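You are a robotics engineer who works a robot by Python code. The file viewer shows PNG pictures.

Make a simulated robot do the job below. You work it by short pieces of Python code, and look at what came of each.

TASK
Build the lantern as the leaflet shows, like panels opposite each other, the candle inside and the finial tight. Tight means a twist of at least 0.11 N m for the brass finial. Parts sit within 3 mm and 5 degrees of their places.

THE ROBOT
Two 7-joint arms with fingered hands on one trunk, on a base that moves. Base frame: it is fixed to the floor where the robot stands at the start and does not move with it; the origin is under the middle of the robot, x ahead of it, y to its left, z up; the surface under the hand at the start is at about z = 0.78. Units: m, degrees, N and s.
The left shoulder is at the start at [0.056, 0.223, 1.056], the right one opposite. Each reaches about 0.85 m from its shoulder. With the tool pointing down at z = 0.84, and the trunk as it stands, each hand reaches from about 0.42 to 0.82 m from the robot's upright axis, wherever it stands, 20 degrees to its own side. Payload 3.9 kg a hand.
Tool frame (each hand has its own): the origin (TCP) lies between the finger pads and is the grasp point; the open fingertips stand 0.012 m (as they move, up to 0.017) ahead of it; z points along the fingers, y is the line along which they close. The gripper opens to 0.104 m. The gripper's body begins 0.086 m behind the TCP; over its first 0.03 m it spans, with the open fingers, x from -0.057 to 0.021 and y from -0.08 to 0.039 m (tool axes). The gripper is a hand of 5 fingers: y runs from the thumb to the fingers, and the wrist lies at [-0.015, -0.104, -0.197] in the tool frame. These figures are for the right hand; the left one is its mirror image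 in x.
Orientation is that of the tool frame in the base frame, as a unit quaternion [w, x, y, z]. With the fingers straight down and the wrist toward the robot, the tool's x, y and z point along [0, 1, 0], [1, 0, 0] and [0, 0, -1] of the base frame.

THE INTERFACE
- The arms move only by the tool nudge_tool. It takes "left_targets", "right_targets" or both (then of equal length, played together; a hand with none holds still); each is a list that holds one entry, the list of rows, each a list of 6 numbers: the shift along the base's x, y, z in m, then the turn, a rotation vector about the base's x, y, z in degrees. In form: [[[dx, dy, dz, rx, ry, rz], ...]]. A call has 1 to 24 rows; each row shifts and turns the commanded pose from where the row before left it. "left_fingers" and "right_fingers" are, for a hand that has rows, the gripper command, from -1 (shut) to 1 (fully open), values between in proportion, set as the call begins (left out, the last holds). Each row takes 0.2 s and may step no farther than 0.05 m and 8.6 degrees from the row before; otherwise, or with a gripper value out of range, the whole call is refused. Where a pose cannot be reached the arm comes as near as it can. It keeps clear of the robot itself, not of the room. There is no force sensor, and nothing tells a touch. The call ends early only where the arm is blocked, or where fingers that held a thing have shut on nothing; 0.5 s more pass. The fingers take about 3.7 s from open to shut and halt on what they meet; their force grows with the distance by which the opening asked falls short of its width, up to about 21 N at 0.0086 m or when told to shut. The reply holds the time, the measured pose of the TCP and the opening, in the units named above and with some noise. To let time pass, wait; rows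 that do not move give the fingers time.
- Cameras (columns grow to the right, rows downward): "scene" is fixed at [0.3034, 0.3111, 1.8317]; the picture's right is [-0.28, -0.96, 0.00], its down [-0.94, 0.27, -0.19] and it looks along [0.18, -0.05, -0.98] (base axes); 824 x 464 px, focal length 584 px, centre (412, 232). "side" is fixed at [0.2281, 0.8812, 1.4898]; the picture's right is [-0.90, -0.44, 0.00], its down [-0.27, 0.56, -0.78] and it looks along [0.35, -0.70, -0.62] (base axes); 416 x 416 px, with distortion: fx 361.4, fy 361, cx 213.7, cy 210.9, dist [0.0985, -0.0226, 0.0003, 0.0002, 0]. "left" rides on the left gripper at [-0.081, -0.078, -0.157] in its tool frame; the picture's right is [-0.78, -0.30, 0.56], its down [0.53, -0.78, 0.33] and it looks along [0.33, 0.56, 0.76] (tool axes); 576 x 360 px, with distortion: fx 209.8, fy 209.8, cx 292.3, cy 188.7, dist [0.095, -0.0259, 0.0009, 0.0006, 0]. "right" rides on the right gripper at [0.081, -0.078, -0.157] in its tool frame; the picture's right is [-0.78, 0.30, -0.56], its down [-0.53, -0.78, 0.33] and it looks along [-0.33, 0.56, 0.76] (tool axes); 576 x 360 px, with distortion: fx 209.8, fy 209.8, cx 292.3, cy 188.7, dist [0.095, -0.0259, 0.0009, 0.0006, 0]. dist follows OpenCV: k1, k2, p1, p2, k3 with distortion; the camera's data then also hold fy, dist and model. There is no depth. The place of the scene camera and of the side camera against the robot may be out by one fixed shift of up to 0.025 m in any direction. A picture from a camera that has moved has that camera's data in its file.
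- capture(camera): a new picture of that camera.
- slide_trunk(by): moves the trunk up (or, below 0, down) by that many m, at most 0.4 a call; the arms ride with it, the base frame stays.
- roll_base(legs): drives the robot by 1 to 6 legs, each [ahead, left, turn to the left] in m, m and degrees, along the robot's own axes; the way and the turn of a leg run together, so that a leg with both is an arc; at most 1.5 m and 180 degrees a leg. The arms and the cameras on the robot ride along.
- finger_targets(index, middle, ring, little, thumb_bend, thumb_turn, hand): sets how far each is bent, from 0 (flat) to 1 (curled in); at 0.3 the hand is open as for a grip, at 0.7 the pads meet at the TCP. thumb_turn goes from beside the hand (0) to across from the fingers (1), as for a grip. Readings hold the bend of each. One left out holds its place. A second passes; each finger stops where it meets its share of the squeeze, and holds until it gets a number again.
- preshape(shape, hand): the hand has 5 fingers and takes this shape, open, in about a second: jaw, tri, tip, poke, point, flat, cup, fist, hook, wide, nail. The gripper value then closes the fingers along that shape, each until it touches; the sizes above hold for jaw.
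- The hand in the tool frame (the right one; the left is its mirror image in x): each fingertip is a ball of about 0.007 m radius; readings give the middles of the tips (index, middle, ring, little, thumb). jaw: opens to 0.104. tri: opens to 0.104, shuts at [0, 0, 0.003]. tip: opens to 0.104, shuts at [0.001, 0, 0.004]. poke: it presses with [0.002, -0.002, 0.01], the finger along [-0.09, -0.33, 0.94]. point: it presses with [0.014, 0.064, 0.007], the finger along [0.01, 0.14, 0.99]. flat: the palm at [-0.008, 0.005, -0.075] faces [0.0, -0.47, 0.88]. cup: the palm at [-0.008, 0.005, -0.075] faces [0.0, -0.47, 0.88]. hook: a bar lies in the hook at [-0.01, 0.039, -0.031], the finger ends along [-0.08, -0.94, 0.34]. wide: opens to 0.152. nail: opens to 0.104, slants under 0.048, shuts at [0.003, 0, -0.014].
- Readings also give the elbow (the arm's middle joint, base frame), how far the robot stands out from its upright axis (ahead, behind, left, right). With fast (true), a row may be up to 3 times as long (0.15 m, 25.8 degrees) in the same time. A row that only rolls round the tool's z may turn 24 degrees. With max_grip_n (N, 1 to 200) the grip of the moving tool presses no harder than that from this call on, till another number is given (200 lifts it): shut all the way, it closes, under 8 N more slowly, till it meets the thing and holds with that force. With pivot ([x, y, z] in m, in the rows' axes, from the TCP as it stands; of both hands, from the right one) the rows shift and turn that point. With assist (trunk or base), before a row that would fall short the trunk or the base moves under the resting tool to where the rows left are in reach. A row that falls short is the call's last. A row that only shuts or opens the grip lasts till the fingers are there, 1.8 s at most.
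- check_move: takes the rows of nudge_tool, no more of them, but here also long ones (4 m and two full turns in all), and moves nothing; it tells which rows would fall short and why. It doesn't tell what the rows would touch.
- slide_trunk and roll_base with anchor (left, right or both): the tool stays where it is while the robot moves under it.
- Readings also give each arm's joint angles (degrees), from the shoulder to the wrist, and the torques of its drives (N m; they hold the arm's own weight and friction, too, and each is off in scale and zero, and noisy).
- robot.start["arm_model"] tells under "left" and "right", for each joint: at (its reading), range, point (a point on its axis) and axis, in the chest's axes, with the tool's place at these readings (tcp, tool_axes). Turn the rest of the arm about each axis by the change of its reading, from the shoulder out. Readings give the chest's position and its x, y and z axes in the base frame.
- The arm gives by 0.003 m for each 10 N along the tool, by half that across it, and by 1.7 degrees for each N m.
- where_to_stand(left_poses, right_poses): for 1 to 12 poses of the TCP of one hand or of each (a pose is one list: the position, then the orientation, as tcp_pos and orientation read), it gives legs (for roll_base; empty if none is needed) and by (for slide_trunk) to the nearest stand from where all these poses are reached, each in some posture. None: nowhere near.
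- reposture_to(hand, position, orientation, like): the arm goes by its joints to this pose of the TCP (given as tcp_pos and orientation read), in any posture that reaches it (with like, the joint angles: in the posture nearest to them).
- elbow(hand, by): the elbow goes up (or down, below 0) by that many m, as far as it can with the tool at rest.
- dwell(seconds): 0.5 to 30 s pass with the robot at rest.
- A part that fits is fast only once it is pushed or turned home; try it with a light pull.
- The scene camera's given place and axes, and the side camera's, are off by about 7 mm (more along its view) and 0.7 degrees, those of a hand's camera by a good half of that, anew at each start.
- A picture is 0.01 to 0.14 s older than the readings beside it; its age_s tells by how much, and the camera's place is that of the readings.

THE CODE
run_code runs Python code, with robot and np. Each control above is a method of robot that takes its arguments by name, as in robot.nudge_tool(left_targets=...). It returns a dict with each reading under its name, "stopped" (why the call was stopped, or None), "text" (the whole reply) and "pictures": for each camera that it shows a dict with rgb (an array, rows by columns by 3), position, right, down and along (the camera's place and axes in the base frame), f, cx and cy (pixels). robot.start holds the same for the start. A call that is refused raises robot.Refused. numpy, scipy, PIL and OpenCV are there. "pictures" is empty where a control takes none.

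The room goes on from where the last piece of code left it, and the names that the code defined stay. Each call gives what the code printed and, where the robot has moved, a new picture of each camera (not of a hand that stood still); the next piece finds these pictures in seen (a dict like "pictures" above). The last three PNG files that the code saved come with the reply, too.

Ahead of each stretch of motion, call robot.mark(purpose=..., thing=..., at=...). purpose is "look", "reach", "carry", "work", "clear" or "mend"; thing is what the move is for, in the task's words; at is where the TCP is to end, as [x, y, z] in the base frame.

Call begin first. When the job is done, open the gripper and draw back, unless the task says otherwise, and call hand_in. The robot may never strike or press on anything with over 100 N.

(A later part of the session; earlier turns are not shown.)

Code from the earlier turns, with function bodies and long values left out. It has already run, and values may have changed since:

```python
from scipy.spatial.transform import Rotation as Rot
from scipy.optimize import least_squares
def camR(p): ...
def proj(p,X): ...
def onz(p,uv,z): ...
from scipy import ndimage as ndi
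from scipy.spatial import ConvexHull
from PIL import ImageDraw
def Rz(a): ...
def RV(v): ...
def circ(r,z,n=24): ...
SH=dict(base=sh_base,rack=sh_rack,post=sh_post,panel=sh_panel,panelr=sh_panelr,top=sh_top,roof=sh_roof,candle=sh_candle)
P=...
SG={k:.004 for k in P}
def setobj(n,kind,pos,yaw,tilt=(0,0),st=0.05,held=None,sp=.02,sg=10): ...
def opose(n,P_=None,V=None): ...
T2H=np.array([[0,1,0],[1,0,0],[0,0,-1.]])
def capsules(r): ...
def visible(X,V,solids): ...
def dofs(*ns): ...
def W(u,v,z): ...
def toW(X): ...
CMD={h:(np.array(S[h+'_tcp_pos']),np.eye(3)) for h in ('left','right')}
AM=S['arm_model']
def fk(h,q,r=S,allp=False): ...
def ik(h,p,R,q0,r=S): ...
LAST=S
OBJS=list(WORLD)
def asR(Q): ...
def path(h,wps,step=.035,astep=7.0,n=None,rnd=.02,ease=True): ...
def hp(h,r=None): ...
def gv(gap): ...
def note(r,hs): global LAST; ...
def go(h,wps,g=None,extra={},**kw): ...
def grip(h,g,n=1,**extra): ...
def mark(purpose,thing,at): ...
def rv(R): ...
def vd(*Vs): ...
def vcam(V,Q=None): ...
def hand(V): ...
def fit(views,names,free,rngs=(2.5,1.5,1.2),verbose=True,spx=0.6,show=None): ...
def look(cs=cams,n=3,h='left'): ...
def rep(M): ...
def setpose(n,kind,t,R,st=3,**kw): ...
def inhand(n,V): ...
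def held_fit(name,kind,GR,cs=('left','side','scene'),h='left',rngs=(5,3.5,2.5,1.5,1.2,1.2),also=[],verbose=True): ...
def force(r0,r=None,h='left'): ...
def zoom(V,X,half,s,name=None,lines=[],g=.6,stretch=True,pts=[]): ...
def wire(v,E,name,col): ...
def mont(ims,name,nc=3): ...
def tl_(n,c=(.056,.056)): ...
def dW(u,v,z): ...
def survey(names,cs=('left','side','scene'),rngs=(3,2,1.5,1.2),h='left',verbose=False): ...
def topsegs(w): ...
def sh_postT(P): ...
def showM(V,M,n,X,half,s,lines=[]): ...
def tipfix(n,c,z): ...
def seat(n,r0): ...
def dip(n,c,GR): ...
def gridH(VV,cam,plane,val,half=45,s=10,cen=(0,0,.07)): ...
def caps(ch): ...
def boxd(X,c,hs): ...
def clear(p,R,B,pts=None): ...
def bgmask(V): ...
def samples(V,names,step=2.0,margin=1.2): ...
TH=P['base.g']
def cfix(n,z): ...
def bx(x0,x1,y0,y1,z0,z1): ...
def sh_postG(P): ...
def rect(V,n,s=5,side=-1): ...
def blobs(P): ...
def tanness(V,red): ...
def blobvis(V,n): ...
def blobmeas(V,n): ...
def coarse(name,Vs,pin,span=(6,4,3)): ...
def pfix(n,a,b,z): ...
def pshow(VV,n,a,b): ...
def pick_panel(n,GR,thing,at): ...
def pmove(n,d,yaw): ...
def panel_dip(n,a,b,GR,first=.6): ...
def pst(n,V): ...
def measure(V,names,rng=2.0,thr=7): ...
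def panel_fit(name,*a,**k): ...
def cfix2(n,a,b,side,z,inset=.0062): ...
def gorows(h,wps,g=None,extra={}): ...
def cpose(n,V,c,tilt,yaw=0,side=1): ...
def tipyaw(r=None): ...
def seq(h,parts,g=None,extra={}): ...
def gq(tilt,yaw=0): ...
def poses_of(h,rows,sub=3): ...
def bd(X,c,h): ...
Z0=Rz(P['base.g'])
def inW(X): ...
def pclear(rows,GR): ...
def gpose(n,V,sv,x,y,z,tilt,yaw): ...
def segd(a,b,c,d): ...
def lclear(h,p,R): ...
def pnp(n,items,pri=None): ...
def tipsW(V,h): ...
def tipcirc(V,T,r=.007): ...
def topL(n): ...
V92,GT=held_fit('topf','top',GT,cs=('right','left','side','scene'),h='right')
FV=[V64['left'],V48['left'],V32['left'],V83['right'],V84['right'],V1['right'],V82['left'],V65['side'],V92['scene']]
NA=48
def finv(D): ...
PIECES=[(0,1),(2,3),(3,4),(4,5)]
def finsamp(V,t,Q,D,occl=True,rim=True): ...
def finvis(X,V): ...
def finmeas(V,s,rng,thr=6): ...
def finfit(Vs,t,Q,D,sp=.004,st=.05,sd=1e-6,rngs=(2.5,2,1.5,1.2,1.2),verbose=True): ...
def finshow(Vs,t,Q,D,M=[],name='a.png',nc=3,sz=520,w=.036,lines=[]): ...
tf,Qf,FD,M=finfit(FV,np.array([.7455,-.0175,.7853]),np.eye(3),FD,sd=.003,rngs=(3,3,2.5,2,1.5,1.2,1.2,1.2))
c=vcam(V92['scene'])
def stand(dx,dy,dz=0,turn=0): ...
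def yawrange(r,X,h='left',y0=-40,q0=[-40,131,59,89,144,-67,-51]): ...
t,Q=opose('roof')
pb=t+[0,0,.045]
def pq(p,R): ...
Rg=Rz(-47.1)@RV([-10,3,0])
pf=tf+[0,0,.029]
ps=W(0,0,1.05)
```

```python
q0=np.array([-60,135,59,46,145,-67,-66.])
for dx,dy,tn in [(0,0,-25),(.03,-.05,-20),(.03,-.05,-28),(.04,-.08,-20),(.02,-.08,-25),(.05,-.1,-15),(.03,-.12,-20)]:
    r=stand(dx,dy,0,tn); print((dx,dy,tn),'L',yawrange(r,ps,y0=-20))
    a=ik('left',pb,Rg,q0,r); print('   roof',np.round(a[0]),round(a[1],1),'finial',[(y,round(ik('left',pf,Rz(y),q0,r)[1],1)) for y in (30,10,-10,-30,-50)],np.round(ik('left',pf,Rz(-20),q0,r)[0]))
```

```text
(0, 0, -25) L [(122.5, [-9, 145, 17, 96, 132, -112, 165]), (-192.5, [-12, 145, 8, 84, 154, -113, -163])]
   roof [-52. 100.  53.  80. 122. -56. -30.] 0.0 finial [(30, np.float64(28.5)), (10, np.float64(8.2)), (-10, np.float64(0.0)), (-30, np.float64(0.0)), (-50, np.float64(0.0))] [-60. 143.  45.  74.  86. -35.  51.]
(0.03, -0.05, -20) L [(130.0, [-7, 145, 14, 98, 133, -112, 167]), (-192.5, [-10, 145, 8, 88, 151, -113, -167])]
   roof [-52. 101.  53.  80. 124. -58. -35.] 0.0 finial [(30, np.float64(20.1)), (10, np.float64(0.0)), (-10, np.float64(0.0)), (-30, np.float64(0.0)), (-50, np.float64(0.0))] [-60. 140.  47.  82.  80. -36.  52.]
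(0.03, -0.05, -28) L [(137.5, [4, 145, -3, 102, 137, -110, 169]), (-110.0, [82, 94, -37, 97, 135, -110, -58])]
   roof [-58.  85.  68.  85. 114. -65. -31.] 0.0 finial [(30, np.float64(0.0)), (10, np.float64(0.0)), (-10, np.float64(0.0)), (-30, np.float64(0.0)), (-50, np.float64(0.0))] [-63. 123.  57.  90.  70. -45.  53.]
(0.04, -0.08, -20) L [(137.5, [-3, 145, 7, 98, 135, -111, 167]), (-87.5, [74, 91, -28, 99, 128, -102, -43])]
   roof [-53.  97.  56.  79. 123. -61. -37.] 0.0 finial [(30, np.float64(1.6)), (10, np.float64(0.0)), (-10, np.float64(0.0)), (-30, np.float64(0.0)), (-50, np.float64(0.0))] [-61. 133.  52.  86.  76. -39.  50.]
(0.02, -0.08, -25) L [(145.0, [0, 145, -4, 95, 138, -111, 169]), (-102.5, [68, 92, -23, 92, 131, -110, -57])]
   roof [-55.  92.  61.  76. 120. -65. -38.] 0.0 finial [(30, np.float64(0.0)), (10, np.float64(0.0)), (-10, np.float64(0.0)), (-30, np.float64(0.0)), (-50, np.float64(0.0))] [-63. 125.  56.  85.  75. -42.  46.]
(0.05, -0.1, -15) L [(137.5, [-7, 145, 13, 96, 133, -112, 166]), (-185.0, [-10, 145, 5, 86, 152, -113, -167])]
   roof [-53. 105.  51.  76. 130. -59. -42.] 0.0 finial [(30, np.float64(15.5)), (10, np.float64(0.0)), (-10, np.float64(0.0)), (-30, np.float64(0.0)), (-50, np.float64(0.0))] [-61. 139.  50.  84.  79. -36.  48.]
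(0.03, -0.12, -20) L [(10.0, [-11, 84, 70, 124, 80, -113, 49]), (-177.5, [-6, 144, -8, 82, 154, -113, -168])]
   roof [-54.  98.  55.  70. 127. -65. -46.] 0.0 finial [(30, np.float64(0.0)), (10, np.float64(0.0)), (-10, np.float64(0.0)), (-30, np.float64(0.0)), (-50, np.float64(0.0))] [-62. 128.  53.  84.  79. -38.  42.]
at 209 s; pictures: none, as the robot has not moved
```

```python
p=CMD['right'][0]+[0,0,.002]; pk=np.array([.44,-.12,1.06])
mark('clear','top plate',pk)
seq('right',[([(p,None)],dict(n=3,ease=False)),([(p+[0,0,.012],None)],dict(n=1)),([(p+[0,0,.055],None),(pk,TH)],dict(step=.035))],g=gv(.058))
t,Q=opose('topf'); setpose('top','top',t,Q,st=.5,sp=.002,sg=1); OBJS.append('top')
V93=survey(['top','roof'],cs=('left','side','scene','right')); print(rv(Z0.T@opose('top')[1]),P['roof.g'])
```

```text
rows 16
right t 213.9 W [-0.1235 -0.3064  1.0604] err mm [-1.1 -3.   0.4] deg [-0.09  0.07  0.28] gap 0.0582 q [128.2, 44.9, -81.9, 119.4, -91.5, 88.8, -114.9] tq [12.02, -2.17, 5.19, -3.61, -0.64, -0.19, -0.01]
top top [-0.0007  0.0005  0.9733] bot [-0.0004  0.0004  0.8233] yaw 0.05 {('left', 213.9): (276, 0.11), ('scene', 213.9): (255, 0.12), ('right', 213.9): (126, 0.28)}
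roof top [0.1584 0.0028 0.7985] bot [0.1583 0.0029 0.6485] yaw 32.22 {('left', 213.9): (110, 0.16), ('side', 213.9): (69, 0.15), ('scene', 213.9): (118, 0.11), ('right', 213.9): (40, 0.1)}
hand [0.1393 0.1701 1.0123] err [-0.7  0.1  2.3] [-0.18 -0.14  0.07]
[-0.0514 -0.1229  0.05  ] 42.97648731106419
at 214 s; pictures: scene, right, side
```

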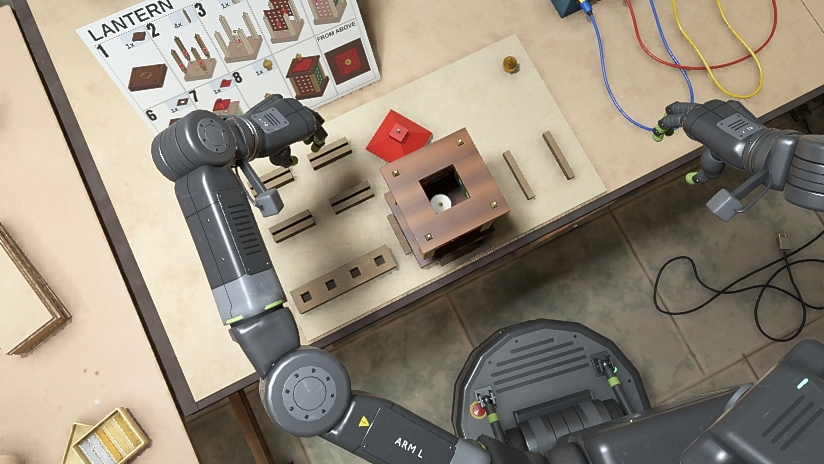

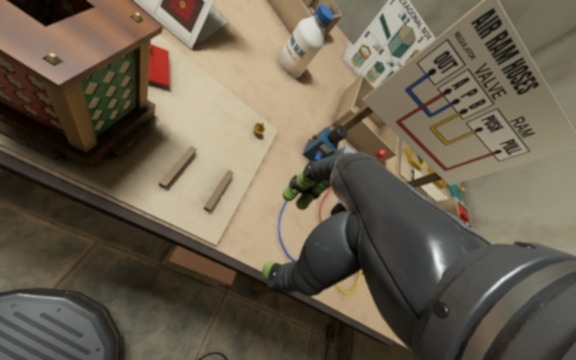

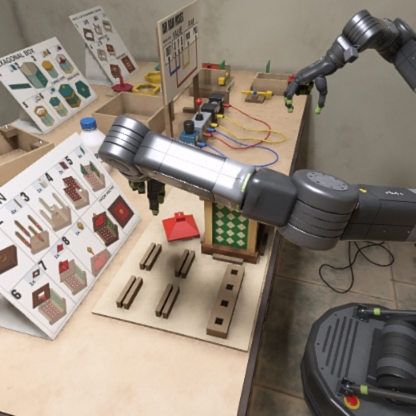

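```python
q=np.array(LAST['left_joint angles'],float); ok=True
for s in np.linspace(0,1,6):
    r=stand(.03*s,-.06*s,0,-22*s); q,e=ik('left',*CMD['left'],q,r); print(np.round(q),round(e,1),toW(fk('left',q,r,True)[2][3])); ok&=e<1
if ok:
    mark('reach','roof',pb)
    r=robot.roll_base(legs=[[.041,-.053,-22.]],anchor='left'); note(r,['left','right']); print(r['text'])
    V94=survey(['top','roof'],cs=('left','side','scene'))
```

```text
[-55. 134.  65.  43. 140. -84. -67.] 0.0 [-0.1748  0.2812  1.1531]
[-51. 125.  64.  49. 137. -85. -65.] 0.0 [-0.1738  0.2863  1.149 ]
[-46. 116.  62.  53. 133. -86. -64.] 0.0 [-0.1718  0.286   1.1395]
[-40. 107.  62.  56. 127. -90. -63.] 0.0 [-0.1679  0.2807  1.1236]
[-34.  99.  64.  58. 119. -95. -62.] 0.0 [-0.1605  0.2694  1.1011]
[ -28.   92.   68.   59.  110. -102.  -61.] 0.0 [-0.148   0.25    1.0743]
left t 217.8 W [0.1376 0.1732 1.0126] err mm [-2.9  2.7  2.6] deg [-0.19 -0.17  0.24] gap 0.0217 q [-21.9, 92.1, 62.4, 59.1, 110.7, -102.3, -60.4] tq [6.73, 16.24, 6.62, 1.3, 0.67, 0.22, -0.04]
right t 217.8 W [-0.208  -0.5043  1.0607] err mm [ -47.2 -213.2    0.7] deg [ -0.19   0.31 -21.46] gap 0.0582 q [128.1, 44.8, -82.0, 119.1, -91.5, 88.7, -115.1] tq [11.99, -1.74, 4.82, -3.36, -0.74, -0.31, -0.04]
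time_s: 217.8
left_tcp_pos: [0.606, 0.3969, 1.0126]
left_orientation: [0.002, 0.97, 0.244, 0.001]
left_finger_gap: 0.0217
left_shape: tri
left_bend: [0.62, 0.61, 0.95, 0.96, 0.62, 1.0]
left_fingertips: [[-0.0077, 0.0181, 0.0042], [0.0088, 0.0177, 0.0043], [0.0248, -0.0075, -0.0558], [0.0358, -0.008, -0.0621], [0.0005, -0.0192, 0.0032]]
left_joint angles: [-21.9, 92.1, 62.4, 59.1, 110.7, -102.3, -60.4]
left_joint torques: [6.73, 16.24, 6.62, 1.3, 0.67, 0.22, -0.04]
left_elbow: [0.3043, 0.423, 1.0758]
right_tcp_pos: [0.3928, -0.3332, 1.0607]
right_orientation: [-0.001, 0.77, 0.638, -0.003]
right_finger_gap: 0.0582
right_shape: tri
right_bend: [0.47, 0.47, 0.95, 0.96, 0.47, 1.0]
right_fingertips: [[0.0091, 0.0363, 0.0038], [-0.0088, 0.036, 0.0039], [-0.0251, -0.007, -0.0559], [-0.0358, -0.008, -0.062], [0.0001, -0.0379, 0.0033]]
right_joint angles: [128.1, 44.8, -82.0, 119.1, -91.5, 88.7, -115.1]
right_joint torques: [11.99, -1.74, 4.82, -3.36, -0.74, -0.31, -0.04]
right_elbow: [0.1165, -0.566, 1.1749]
trunk travel left (down, up): [-0.18, 0.212]
robot x, y, heading: [0.0324, -0.0575, -21.4]
stands out: [0.509, 0.423, 0.776, 0.505]
chest position: [0.045, -0.0646, 1.0617]
chest axes: [[0.9172, -0.3646, -0.1605], [0.3691, 0.9294, -0.0017], [0.1498, -0.0576, 0.987]]
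Traceback (most recent call last):
  File "code129", line 7, in <module>
    V94=survey(['top','roof'],cs=('left','side','scene'))
  File "code30", line 13, in survey
    fit([V for V in Vs if 'id' in V],[n for n in OBJS if n not in names],vd(*Vs),rngs=(2.5,1.5),verbose=False)
    ~~~^^^^^^^^^^^^^^^^^^^^^^^^^^^^^^^^^^^^^^^^^^^^^^^^^^^^^^^^^^^^^^^^^^^^^^^^^^^^^^^^^^^^^^^^^^^^^^^^^^^^^^^
  File "code13", line 18, in fit
    w0=np.concatenate([m['w'] for m in M]); offs=np.cumsum([0]+[len(m['w']) for m in M])
ValueError: need at least one array to concatenate
at 218 s; pictures: scene, right, left, side
```

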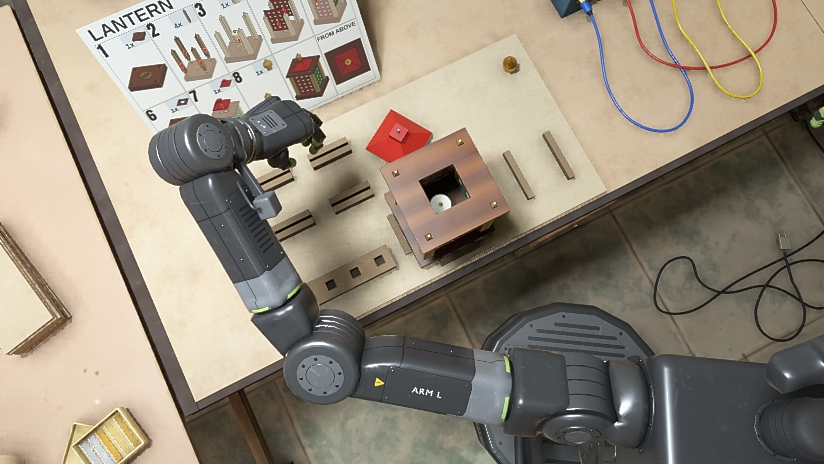

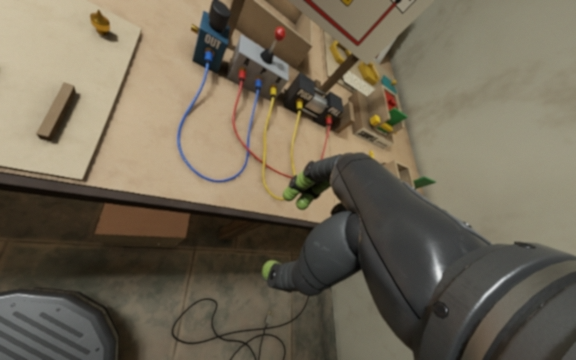

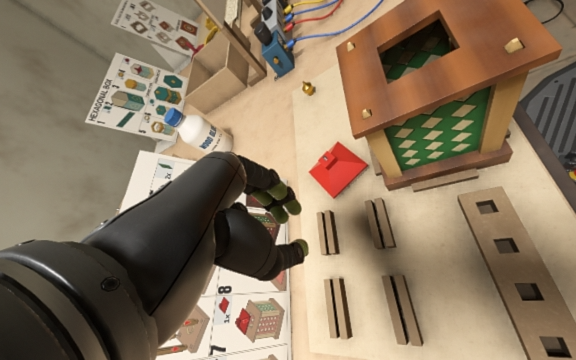

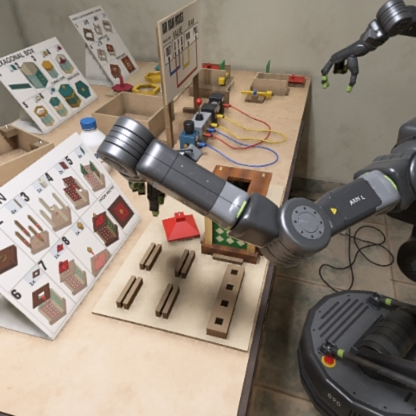

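```python
CMD['right']=hp('right')
CAP0=capsules
def capsules(r):
    L=CAP0(r); n=len(L)//2
    return [c+(('left','right')[i//n],) if len(c)==3 and c[2]==.06 else c for i,c in enumerate(L)]
V94=survey(['top','roof'],cs=('left','side','scene'))
LB=[(np.array([0,0,.9683]),np.array([.075,.075,.005])),(np.array([0,0,.89]),np.array([.066,.066,.075]))]+[(np.array([a*.056,b*.056,.97]),np.array([.004,.004,.0095])) for a in(1,-1) for b in (1,-1)]
RB=[(np.array([0,0,z]),np.array([w,w,.006])) for z,w in((.98,.046),(.99,.036),(1.0,.024),(1.014,.013),(1.025,.004))]
def armclear(q,B,r=None):
    pts=fk('left',q,r or LAST,True)[2]; s=np.linspace(0,1,30)[:,None]; X=inW(np.r_[pts[1]+(pts[3]-pts[1])*s,pts[3]+(pts[5]-pts[3])*s]); return min(boxd(X,c,h).min() for c,h in B),toW(pts[3]),toW(pts[5])
def sweep(p,R,q0,B):
    rg=np.array(AM['left']['range']); lo,hi=rg[:,0]+2,rg[:,1]-2
    for q3 in range(-10,100,15):
        def f(q):
            a,Bm=fk('left',q,LAST); return np.r_[(a-p)*1000,rv(Bm@R.T)*3,(q[2]-q3)*.3]
        s=least_squares(f,np.clip(q0,lo+.1,hi-.1),bounds=(lo,hi),max_nfev=80)
        if np.linalg.norm(s.fun)<1: print('  ',np.round(s.x),*armclear(s.x,B))
print('shoulder',toW(fk('left',LAST['left_joint angles'],LAST,True)[2][1]))
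print('roof'); sweep(pb,Rg,np.array([-52,101,53,80,124,-58,-35.]),LB)
for y in (10,-10,-30,-50):
    print('finial',y,'hand clear',lclear('left',pf,Rz(y))); sweep(pf,Rz(y),np.array([-60,135,47,82,80,-36,52.]),LB+RB)
```

```text
top top [-0.0007  0.0005  0.9732] bot [-0.0008  0.0001  0.8232] yaw -0.03 {('left', 217.8): (275, 0.1), ('side', 217.8): (7, 0.09), ('scene', 217.8): (255, 0.12)}
roof top [0.1583 0.0029 0.7988] bot [0.1582 0.003  0.6488] yaw 32.19 {('left', 217.8): (109, 0.2), ('side', 217.8): (63, 0.12), ('scene', 217.8): (119, 0.11)}
hand [0.1375 0.1737 1.0126] err [-2.5  3.7  2.6] [-0.2  -0.04  0.21]
shoulder [-0.3481 -0.01    1.056 ]
roof
   [-23. 112.   5.  79. 151. -48. -51.] 0.10139077047367842 [-0.1165  0.203   1.1494] [0.1501 0.1088 1.0403]
   [-28. 104.  20.  79. 136. -53. -43.] 0.09892932304910962 [-0.1218  0.2206  1.1139] [0.1501 0.1088 1.0403]
   [-37. 100.  35.  79. 129. -57. -39.] 0.09693937779854572 [-0.1241  0.2271  1.092 ] [0.1501 0.1088 1.0403]
   [-49.  98.  50.  79. 124. -59. -37.] 0.09559529665761862 [-0.1252  0.2299  1.0778] [0.1501 0.1088 1.0403]
   [-62.  97.  65.  79. 121. -61. -35.] 0.09440046813184053 [-0.1258  0.2312  1.0675] [0.1501 0.1088 1.0403]
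finial 10 hand clear 0.12339617099956245
   [-62. 142.  50.  83.  69. -57.  88.] 0.08361099861713668 [-0.0293  0.011   1.1311] [ 0.0942 -0.2381  1.0107]
finial -10 hand clear 0.09498858199239359
   [-54. 143.  35.  84.  78. -35.  69.] 0.09822870957484543 [-0.039   0.0143  1.1635] [ 0.1061 -0.2035  1.0107]
   [-61. 137.  50.  84.  72. -44.  66.] 0.06814795338013817 [-0.0317  0.04    1.1272] [ 0.1061 -0.2035  1.0107]
finial -30 hand clear 0.07437712096326385
   [-55. 140.  35.  81.  99. -25.  30.] 0.08413007872034803 [-0.0383  0.0319  1.1557] [ 0.1291 -0.175   1.0107]
   [-62. 134.  50.  81.  89. -33.  31.] 0.058963687133628345 [-0.0333  0.0556  1.1217] [ 0.1291 -0.175   1.0107]
finial -50 hand clear 0.06696592942380443
   [-57. 140.  35.  73. 141. -26. -27.] 0.07931412689104893 [-0.0353  0.0317  1.1459] [ 0.1604 -0.1561  1.0107]
   [-63. 134.  50.  73. 122. -32. -17.] 0.05765896840575279 [-0.0317  0.0536  1.1154] [ 0.1604 -0.1561  1.0107]
at 218 s; pictures: none, as the robot has not moved
```

```python
t,Q=opose('roof'); Rg=Q@Rz(-90)@RV([-9,2,0]); pb=t+[0,0,.0304+.008]+Rg@[0,0,.008]; print(toW(pb),lclear('left',pb,Rg))
OFF=dW(-.002,.003,.002)
wps=[(pb-OFF+dW(.002,.02,.085),Rg),(pb-OFF+[0,0,.036],Rg)]
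rows,end=path('left',wps,step=.03); c=robot.check_move(left_targets=[rows]); print(len(rows),c['text'][:60])
print([round(1000*lclear('left',*x)) for x in poses_of('left',rows,1)])
if c['text'].startswith('every row'):
    go('left',wps,step=.03,g=gv(.044)); print(armclear(LAST['left_joint angles'],LB))
    V95=survey(['roof'],cs=('left','side','scene')); G=inhand('roof',V95['left']); print('grip point in hand',G[0]+G[1]@[0,0,.0384],rv(G[1]@Rz(-90)))
```

```text
[0.1595 0.0034 0.8451] 0.019470472576652666
9 every row is in reach
left fingertips at the last pose, as n
[81, 73, 75, 65, 56, 55, 57, 56, 49]
left t 220.1 W [0.1582 0.0034 0.881 ] err mm [-3.8  2.4  1.9] deg [-0.1  -0.01  0.16] gap 0.0427 q [-38.2, 97.1, 45.8, 81.0, 120.8, -63.1, -32.6] tq [11.38, 10.42, 9.44, -0.22, 0.4, 0.46, 0.07]
(np.float64(0.12159107530348538), array([-0.1325,  0.2357,  1.083 ]), array([0.1427, 0.1088, 1.0789]))
roof top [0.1618 0.0032 0.7968] bot [0.1617 0.0033 0.6468] yaw 33.78 {('left', 220.1): (22, 0.52), ('side', 220.1): (34, 0.43), ('scene', 220.1): (9, 0.55)}
hand [0.1582 0.0028 0.8803] err [-3.3  2.4  1.2] [-0.04  0.11  0.28]
grip point in hand [ 0.0032  0.0104 -0.0439] [ 9.0838 -2.1319  1.3164]
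at 220 s; pictures: scene, left, side
```

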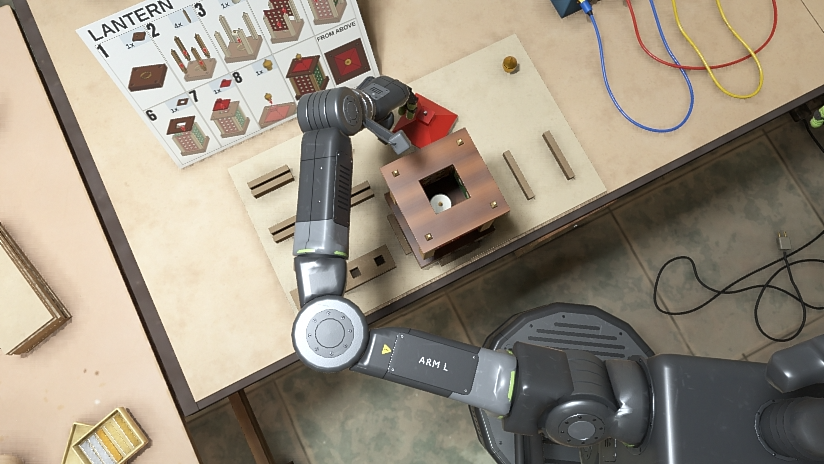

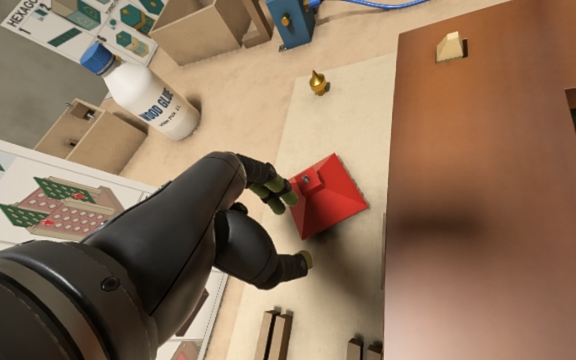

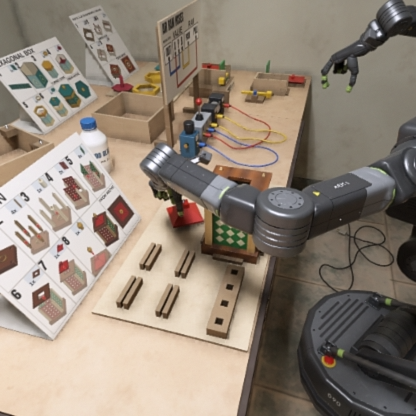

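```python
old=W(.1583,.0029,.7987)
best=None
Vs=list(V95.values())
for V in Vs:
    if 'id' in V:
        for i in range(6): P[f"{V['id']}.{i}"]=0.
fit([V95['left']],[n for n in OBJS if n!='roof'],vd(*Vs),rngs=(2.5,1.5))
cl=vcam(V95['left']); C=[onz(cl,np.array(uv),.7987) for uv in [(335.,152.),(369.,207.),(303.,239.5)]]; print([toW(c) for c in C]); c=(C[0]+C[2])/2; e=C[0]-C[1]; yaw=np.degrees(np.arctan2(e[1],e[0]))%90; print(toW(c),yaw,np.linalg.norm(e))
setobj('roof','roof',c,yaw,st=.5,sp=.005,sg=5); SG['roof.z']=.0005
M=fit(Vs,OBJS,dofs('roof')+vd(*Vs),rngs=(3,2,1.5,1.2,1.2)); rep([m for m in M if m['n']=='roof']); t,Q=opose('roof'); print(toW(t),toW(t)-toW(old))
def roofL(n): return sum([wire(v,e,n,'cyan') for v,e,s in SH['roof'](P)],[])
mont([zoom(V95['left'],t+[0,0,.02],64,5,lines=roofL('roof')),zoom(V95['scene'],t+[0,0,.02],53,6,lines=roofL('roof')),zoom(V95['left'],t+[0,0,.02],64,5),zoom(V95['side'],t+[0,0,.02],32,10,lines=roofL('roof'))],'a.png',2)
a=finfit([V95['left'],V95['scene']],tf,Qf,FD)
```

```text
n 54 med|e| 0.268
v118 0=-0.39(0.28) 1=-0.35(0.26) 2=-0.48(0.38) 3=0.18(0.98) 4=-0.03(0.98) 5=-0.16(0.99)
[array([ 0.152 , -0.1251,  0.7987]), array([ 0.1017, -0.0471,  0.7987]), array([0.177 , 0.0014, 0.7987])]
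[ 0.1645 -0.0619  0.7987] 43.583142764492486 0.09289303619548955
n 814 med|e| 0.131
roof x=677.60(0.28) y=172.12(0.34) z=798.12(0.40) a=0.05(0.23) b=-0.02(0.26) g=44.04(0.20)
v118 0=-0.59(0.25) 1=-0.18(0.23) 2=-0.79(0.30) 3=0.08(0.91) 4=-0.14(0.91) 5=-0.05(0.97)
{('left', 220.1): (157, 0.11), ('side', 220.1): (27, 0.61), ('scene', 220.1): (45, 0.46)}
[ 0.166  -0.061   0.7981] [ 0.0077 -0.0639 -0.0006]
fin W [ 0.1972 -0.2538  0.7861] sd [0.31 0.38 0.48] tilt [-0.  0.] [0.05 0.05] [('left', 107, 0.21), ('scene', 89, 0.32)]
at 220 s; pictures: a.png
```

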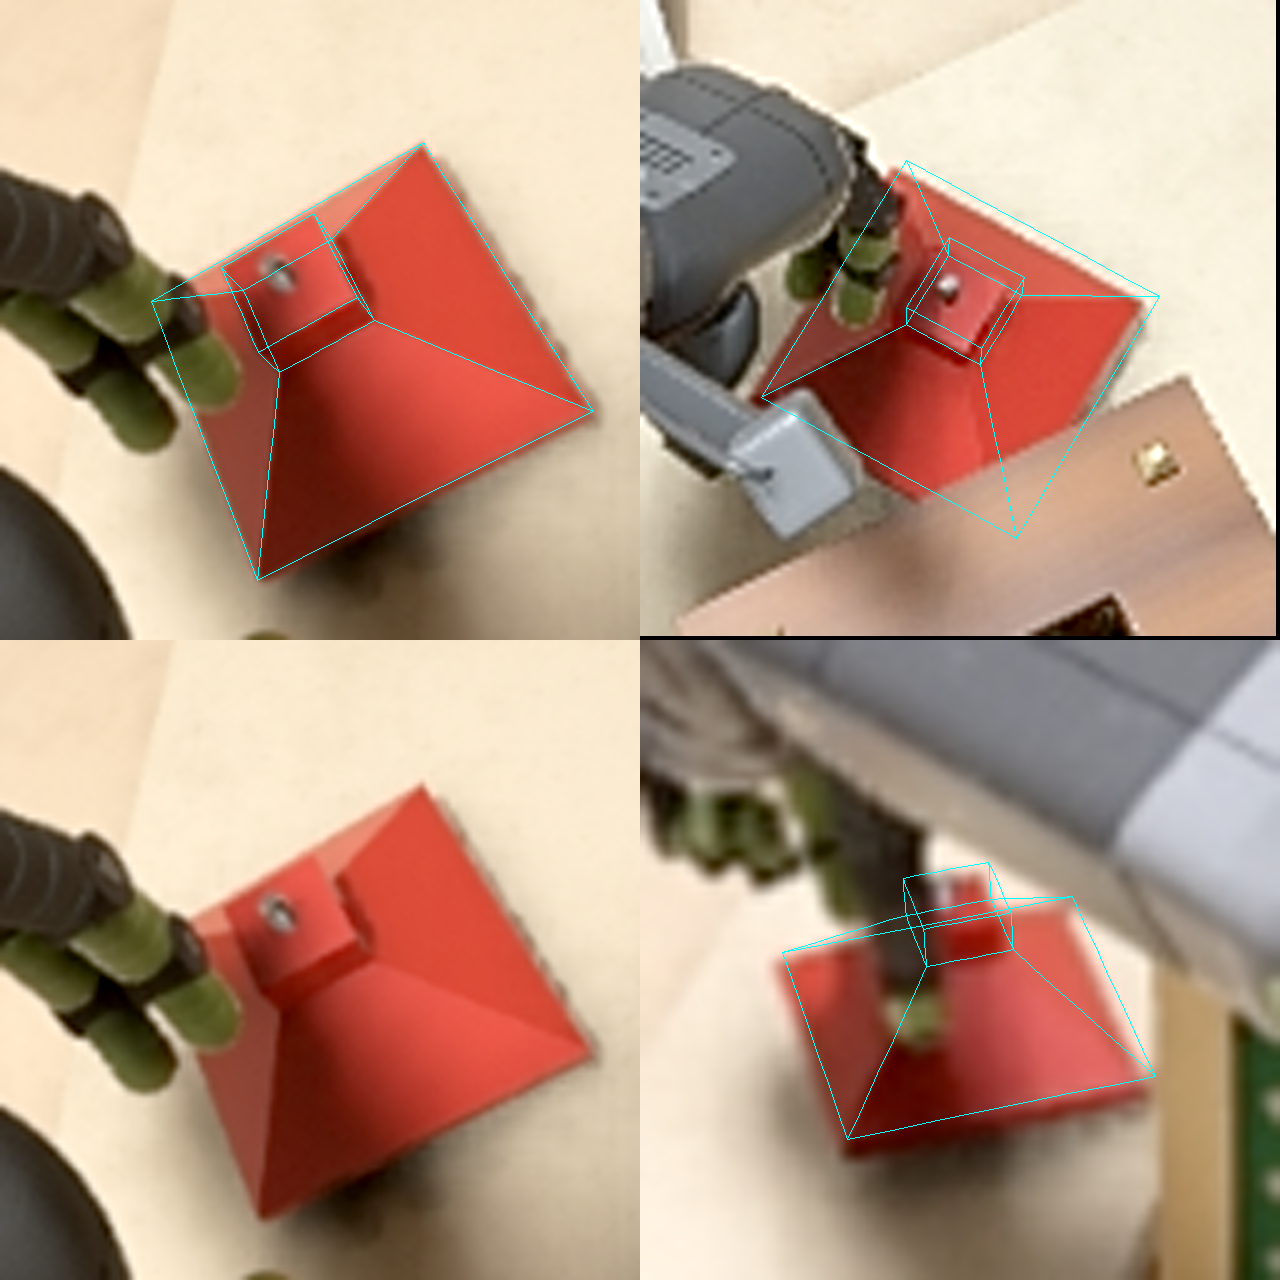

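```python
r=robot.dwell(seconds=.5); note(r,['left'])
V96=look(('left','side','scene')); t,Q=opose('roof')
mont([zoom(V96['left'],t+[0,0,.02],64,5,lines=roofL('roof')),zoom(V96['scene'],t+[0,0,.02],53,6,lines=roofL('roof'))],'a.png',2)
```

```text
left t 220.7 W [0.1583 0.0036 0.8814] err mm [-3.7  2.6  2.3] deg [-0.05 -0.11  0.26] gap 0.0427 q [-38.1, 97.1, 45.8, 81.0, 120.8, -63.1, -32.6] tq [11.13, 10.25, 9.55, -0.52, 0.44, 0.38, 0.0]
at 221 s; pictures: scene, side, a.png
```

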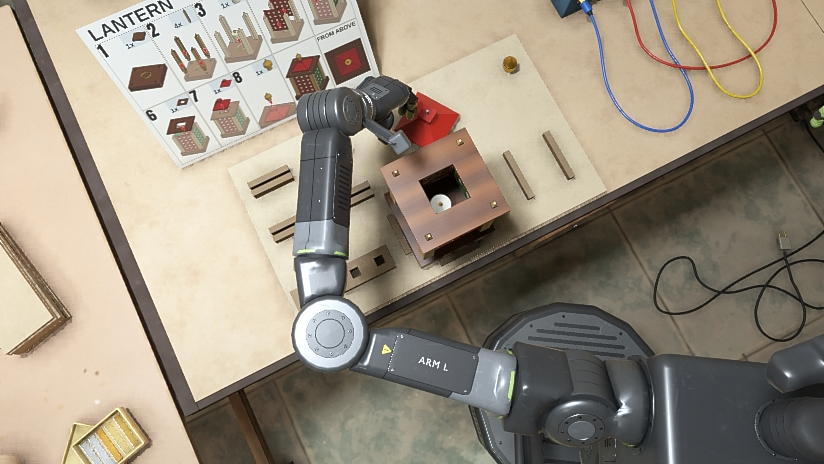

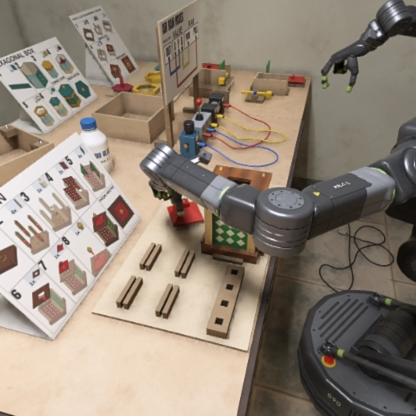

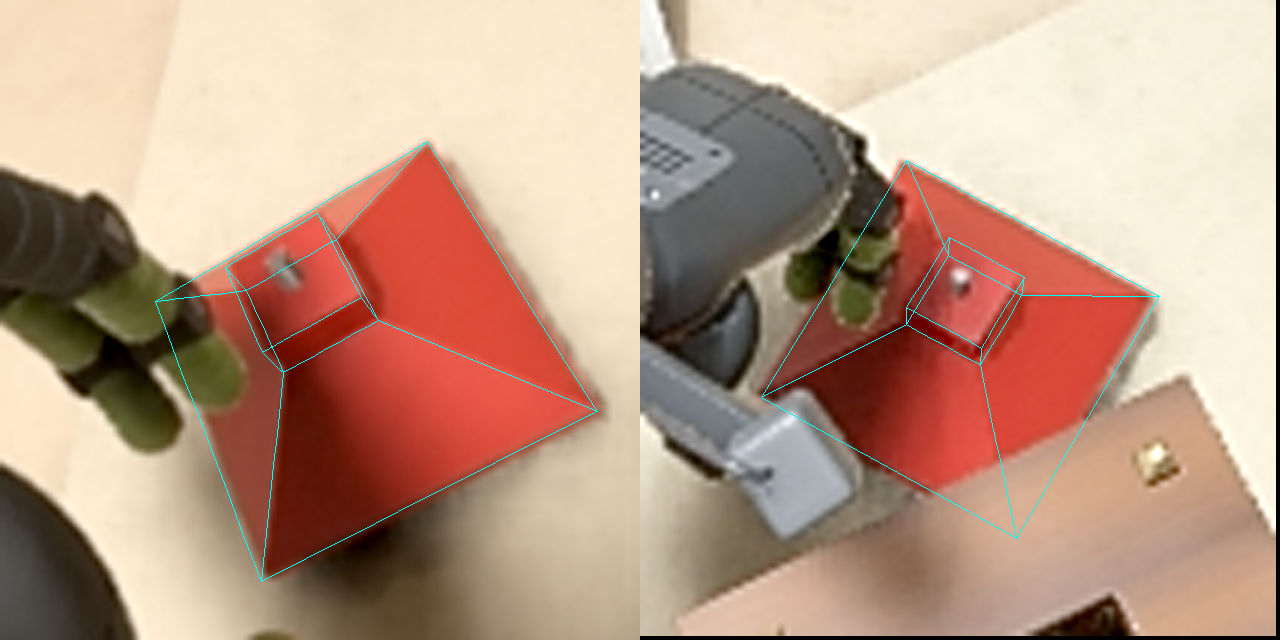

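```python
V97=survey(['roof'],cs=('left','side','scene')); t,Q=opose('roof'); print(toW(t),P['roof.g'])
for a,b in ((-9,2),(-10,3),(-12,4)):
    R_=Q@Rz(-90)@RV([a,b,0]); p_=t+[0,0,.0384]+R_@[0,0,.008]; print(a,b,toW(p_),lclear('left',p_,R_)); 
    q,e=ik('left',p_,R_,np.array(LAST['left_joint angles']),LAST); print(np.round(q),e,armclear(q,LB))
Rg=Q@Rz(-90)@RV([-9,2,0]); pb=t+[0,0,.0384]+Rg@[0,0,.008]; sweep(pb,Rg,np.array(LAST['left_joint angles']),LB)
pts=fk('left',LAST['left_joint angles'],LAST,True)[2]
L=[(pts[3],pts[5],'cyan')]
for V in (V97['side'],V97['scene']): V['L']=L+tipcirc(V,[pts[3]+(pts[5]-pts[3])*s for s in (0,.25,.5,.75,1)],.05)
mont([zoom(V97['side'],(pts[3]+pts[5])/2,100,4,lines=V97['side']['L']),zoom(V97['scene'],(pts[3]+pts[5])/2,190,2,lines=V97['scene']['L'])],'a.png',2)
```

```text
roof top [ 0.1662 -0.0613  0.7982] bot [ 0.1659 -0.0608  0.6482] yaw 33.47 {('left', 220.7): (159, 0.1), ('side', 220.7): (33, 0.24), ('scene', 220.7): (76, 0.39)}
hand [0.1585 0.0036 0.8813] err [-3.   3.3  2.2] [-0.02  0.06  0.31]
[ 0.1662 -0.0613  0.7982] 44.2259486165837
-9 2 [ 0.1675 -0.0608  0.8445] 0.02154262822562144
[-48. 106.  45.  81. 126. -50. -30.] 5.471062005309052e-05 (np.float64(0.08353268313741748), array([-0.1008,  0.2009,  1.0999]), array([0.1524, 0.0453, 1.0407]))
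-10 3 [ 0.1677 -0.0609  0.8445] 0.02519646715524689
[-49. 107.  45.  80. 127. -51. -30.] 6.557316210184893e-05 (np.float64(0.08547984078176589), array([-0.0975,  0.1967,  1.1014]), array([0.1575, 0.0443, 1.0415]))
-12 4 [ 0.168  -0.0608  0.8444] 0.03105650998940982
[-51. 108.  46.  78. 130. -53. -31.] 9.806055746555144e-05 (np.float64(0.08740864316330015), array([-0.0931,  0.1911,  1.1022]), array([0.1654, 0.0453, 1.0412]))
   [-30. 122.   6.  82. 162. -39. -51.] 0.09679698978930751 [-0.0934  0.1562  1.1791] [0.1523 0.0453 1.0407]
   [-34. 114.  20.  81. 143. -43. -39.] 0.09192596861999996 [-0.0973  0.1822  1.1443] [0.1524 0.0453 1.0407]
   [-42. 108.  35.  81. 131. -47. -32.] 0.08657216618888951 [-0.0998  0.196   1.1151] [0.1524 0.0453 1.0407]
   [-52. 105.  50.  81. 124. -51. -29.] 0.08218157223964427 [-0.1012  0.2026  1.0934] [0.1524 0.0453 1.0407]
   [-63. 103.  65.  81. 118. -54. -26.] 0.07823217209721114 [-0.1021  0.2059  1.0764] [0.1524 0.0453 1.0407]
at 221 s; pictures: a.png
```

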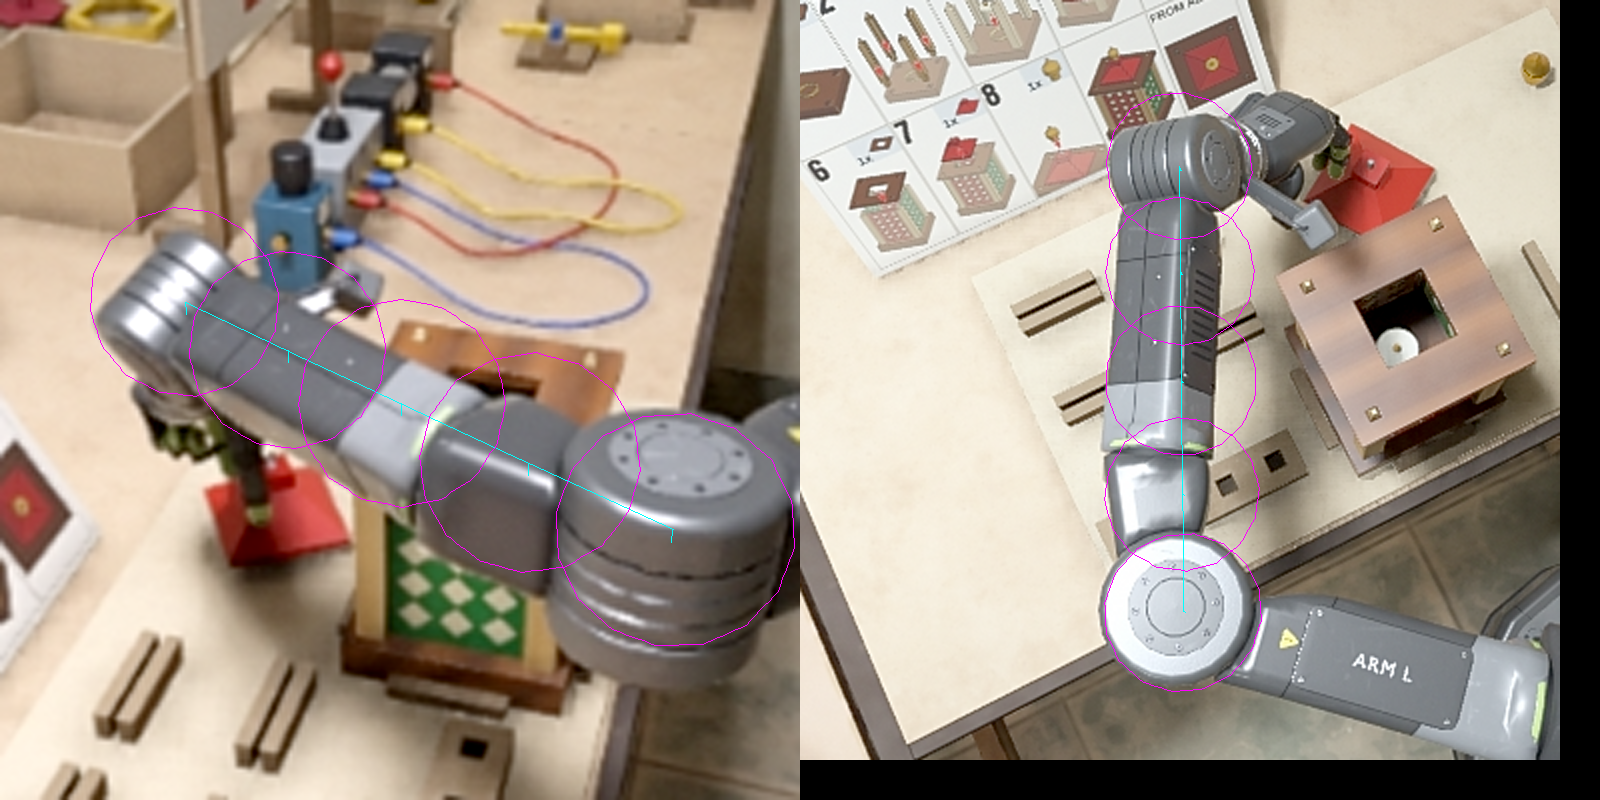

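```python
OFF=dW(-.003,.003,.002); mark('reach','roof',pb)
go('left',[(pb-OFF+[0,0,.033],Rg)],step=.028); print(armclear(LAST['left_joint angles'],LB))
V98=survey(['roof'],cs=('left','side','scene')); t,Q=opose('roof'); p,R=hand(V98['left'])
Rg=Q@Rz(-90)@RV([-9,2,0]); pb=t+[0,0,.0384]+Rg@[0,0,.008]; print(Z0.T@(pb-p),rv(Rg@R.T))
mont([zoom(V98['left'],t+[0,0,.02],64,5,lines=roofL('roof')),zoom(V98['scene'],t+[0,0,.02],53,6,lines=roofL('roof'))],'a.png',2)
```

```text
left t 221.9 W [ 0.1674 -0.0616  0.8778] err mm [-3.4  1.6  2.3] deg [-0.11  0.19 -0.02] gap 0.0427 q [-44.9, 105.4, 47.5, 82.2, 123.0, -54.9, -25.9] tq [12.6, 8.08, 9.7, -0.89, 0.39, 0.48, -0.07]
(np.float64(0.10908939555822268), array([-0.1038,  0.2036,  1.1048]), array([0.1512, 0.0425, 1.0751]))
roof top [ 0.1678 -0.0601  0.7981] bot [ 0.1681 -0.0601  0.6481] yaw 33.34 {('left', 221.9): (188, 0.09), ('side', 221.9): (46, 0.14), ('scene', 221.9): (15, 0.31)}
hand [ 0.1686 -0.0602  0.8775] err [-1.9  3.6  2. ] [-0.22  0.19  0.06]
[ 0.0004  0.0005 -0.033 ] [ 0.1576 -0.416  -0.1921]
at 222 s; pictures: scene, left, side, a.png
```

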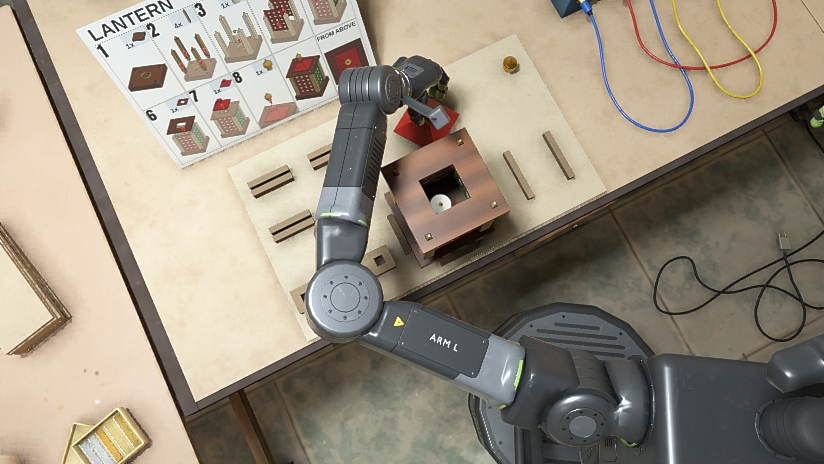

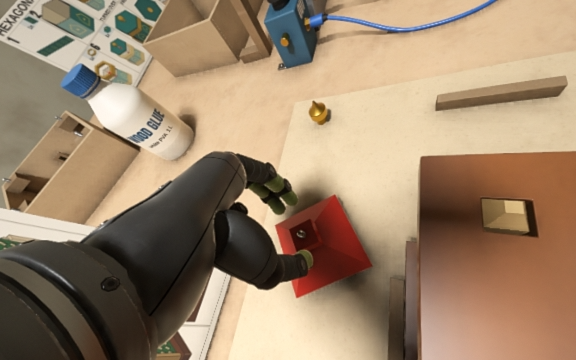

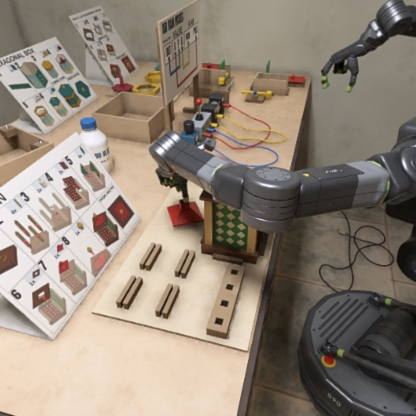

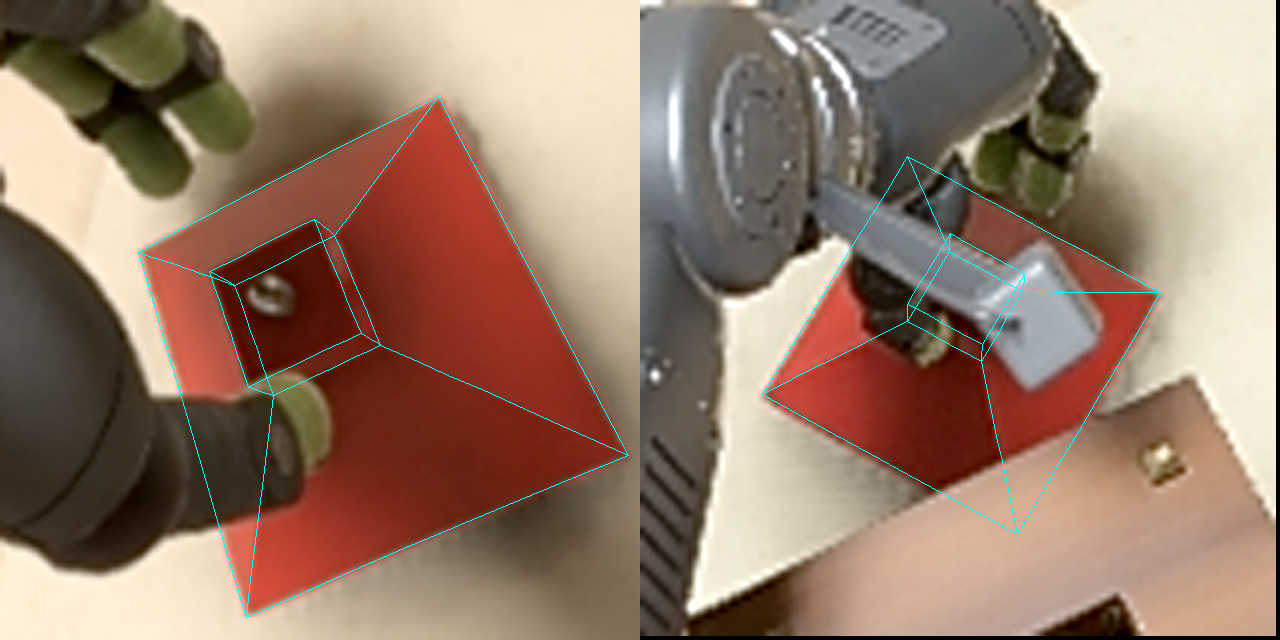

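```python
r0=LAST
go('left',[(CMD['left'][0]+(pb-p)+[0,0,-.0003],None)],step=.016); force(r0); print(armclear(LAST['left_joint angles'],LB))
V99=survey(['roof'],cs=('left','side','scene')); GF=inhand('roof',V99['left']); gp=GF[0]+GF[1]@[0,0,.0384]; print('grip point in hand',gp,rv(GF[1]@Rz(-90)))
if np.abs(gp-[0,0,-.008]).max()<.0018:
    grip('left',-1,n=1,max_grip_n=9)
    if .017<LAST['left_finger_gap']<.027:
        OBJS.remove('roof'); mark('carry','roof',W(0,0,1.024)); r0=LAST
        go('left',[(CMD['left'][0]+[0,0,.02],None)],n=3); force(r0); print(np.array(LAST['left_fingertips'])[[0,1,4]].tolist())
        V100,GF=held_fit('roofa','roof',GF); print(GF[0]+GF[1]@[0,0,.0384],rv(GF[1]@Rz(-90)))
        t,Q=opose('roofa'); mont([zoom(V100['left'],t+[0,0,.02],80,4,lines=roofL('roofa')),zoom(V100['side'],t+[0,0,.01],32,10,lines=roofL('roofa'))],'a.png',2)
```

```text
left t 223.1 W [ 0.168  -0.0598  0.8438] err mm [-3.5  2.9  1.6] deg [-0.07  0.08 -0.17] gap 0.0427 q [-48.9, 105.4, 46.4, 82.1, 124.7, -50.3, -28.8] tq [12.81, 7.25, 9.23, -0.89, 0.4, 0.47, 0.0]
 force [-0.8  1.  -0.3] torque [-0.2  -0.12  0.14]
(np.float64(0.08372605035334739), array([-0.101 ,  0.202 ,  1.0978]), array([0.1516, 0.0442, 1.0418]))
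roof top [ 0.1675 -0.0598  0.7986] bot [ 0.1673 -0.06    0.6486] yaw 33.13 {('left', 223.1): (173, 0.14), ('side', 223.1): (42, 0.1), ('scene', 223.1): (21, 0.21)}
hand [ 0.1685 -0.0586  0.8445] err [-2.4  4.7  2.4] [-0.12  0.09 -0.03]
grip point in hand [ 0.0007 -0.0001 -0.0076] [ 9.064  -2.1422 -0.3259]
left t 225.1 W [ 0.1671 -0.0599  0.8442] err mm [-4.4  2.6  2. ] deg [-0.35 -0.16 -0.14] gap 0.0226 q [-48.9, 105.3, 46.5, 82.2, 124.7, -50.2, -28.9] tq [11.43, 6.61, 8.38, -1.22, 0.17, 0.24, -0.05]
[0.62, 0.61, 0.99, 1.0, 0.62, 1.0] [[-0.0078, 0.0185, 0.0042], [0.0096, 0.0188, 0.0046], [0.0249, -0.0071, -0.0607], [0.036, -0.0083, -0.0681], [-0.0004, -0.0189, 0.0024]]
left t 226.1 W [ 0.1685 -0.0604  0.8639] err mm [-2.9  2.4  1.7] deg [-0.21  0.15 -0.01] gap 0.0217 q [-46.1, 105.4, 46.7, 82.2, 123.7, -53.0, -27.1] tq [14.05, 8.8, 10.45, -1.48, 0.53, 0.44, -0.02]
 force [ 0.8 -1.5  5.8] torque [ 0.43  0.22 -0.14]
[[-0.0078, 0.0185, 0.0042], [0.0089, 0.0182, 0.0043], [-0.0001, -0.0184, 0.0027]]
n 794 med|e| 0.152
roofa x=676.28(0.16) y=173.41(0.24) z=819.53(0.41) a=1.94(0.39) b=2.86(0.25) g=44.69(0.16)
{('left', 226.1): (156, 0.15), ('side', 226.1): (46, 0.23), ('scene', 226.1): (15, 0.48)}
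 in hand [ 0.0004  0.0035 -0.0453] [ 4.7879 -5.1228 90.4001] | W [ 0.165  -0.0595  0.8195] [ 1.0348  3.3471 33.9235] | hand err [-2.1  4.8  2.7] [-0.17  0.07  0.06]
[ 0.0003 -0.0007 -0.0072] [ 6.3024 -0.213   0.4993]
at 226 s; pictures: scene, left, side, a.png
```

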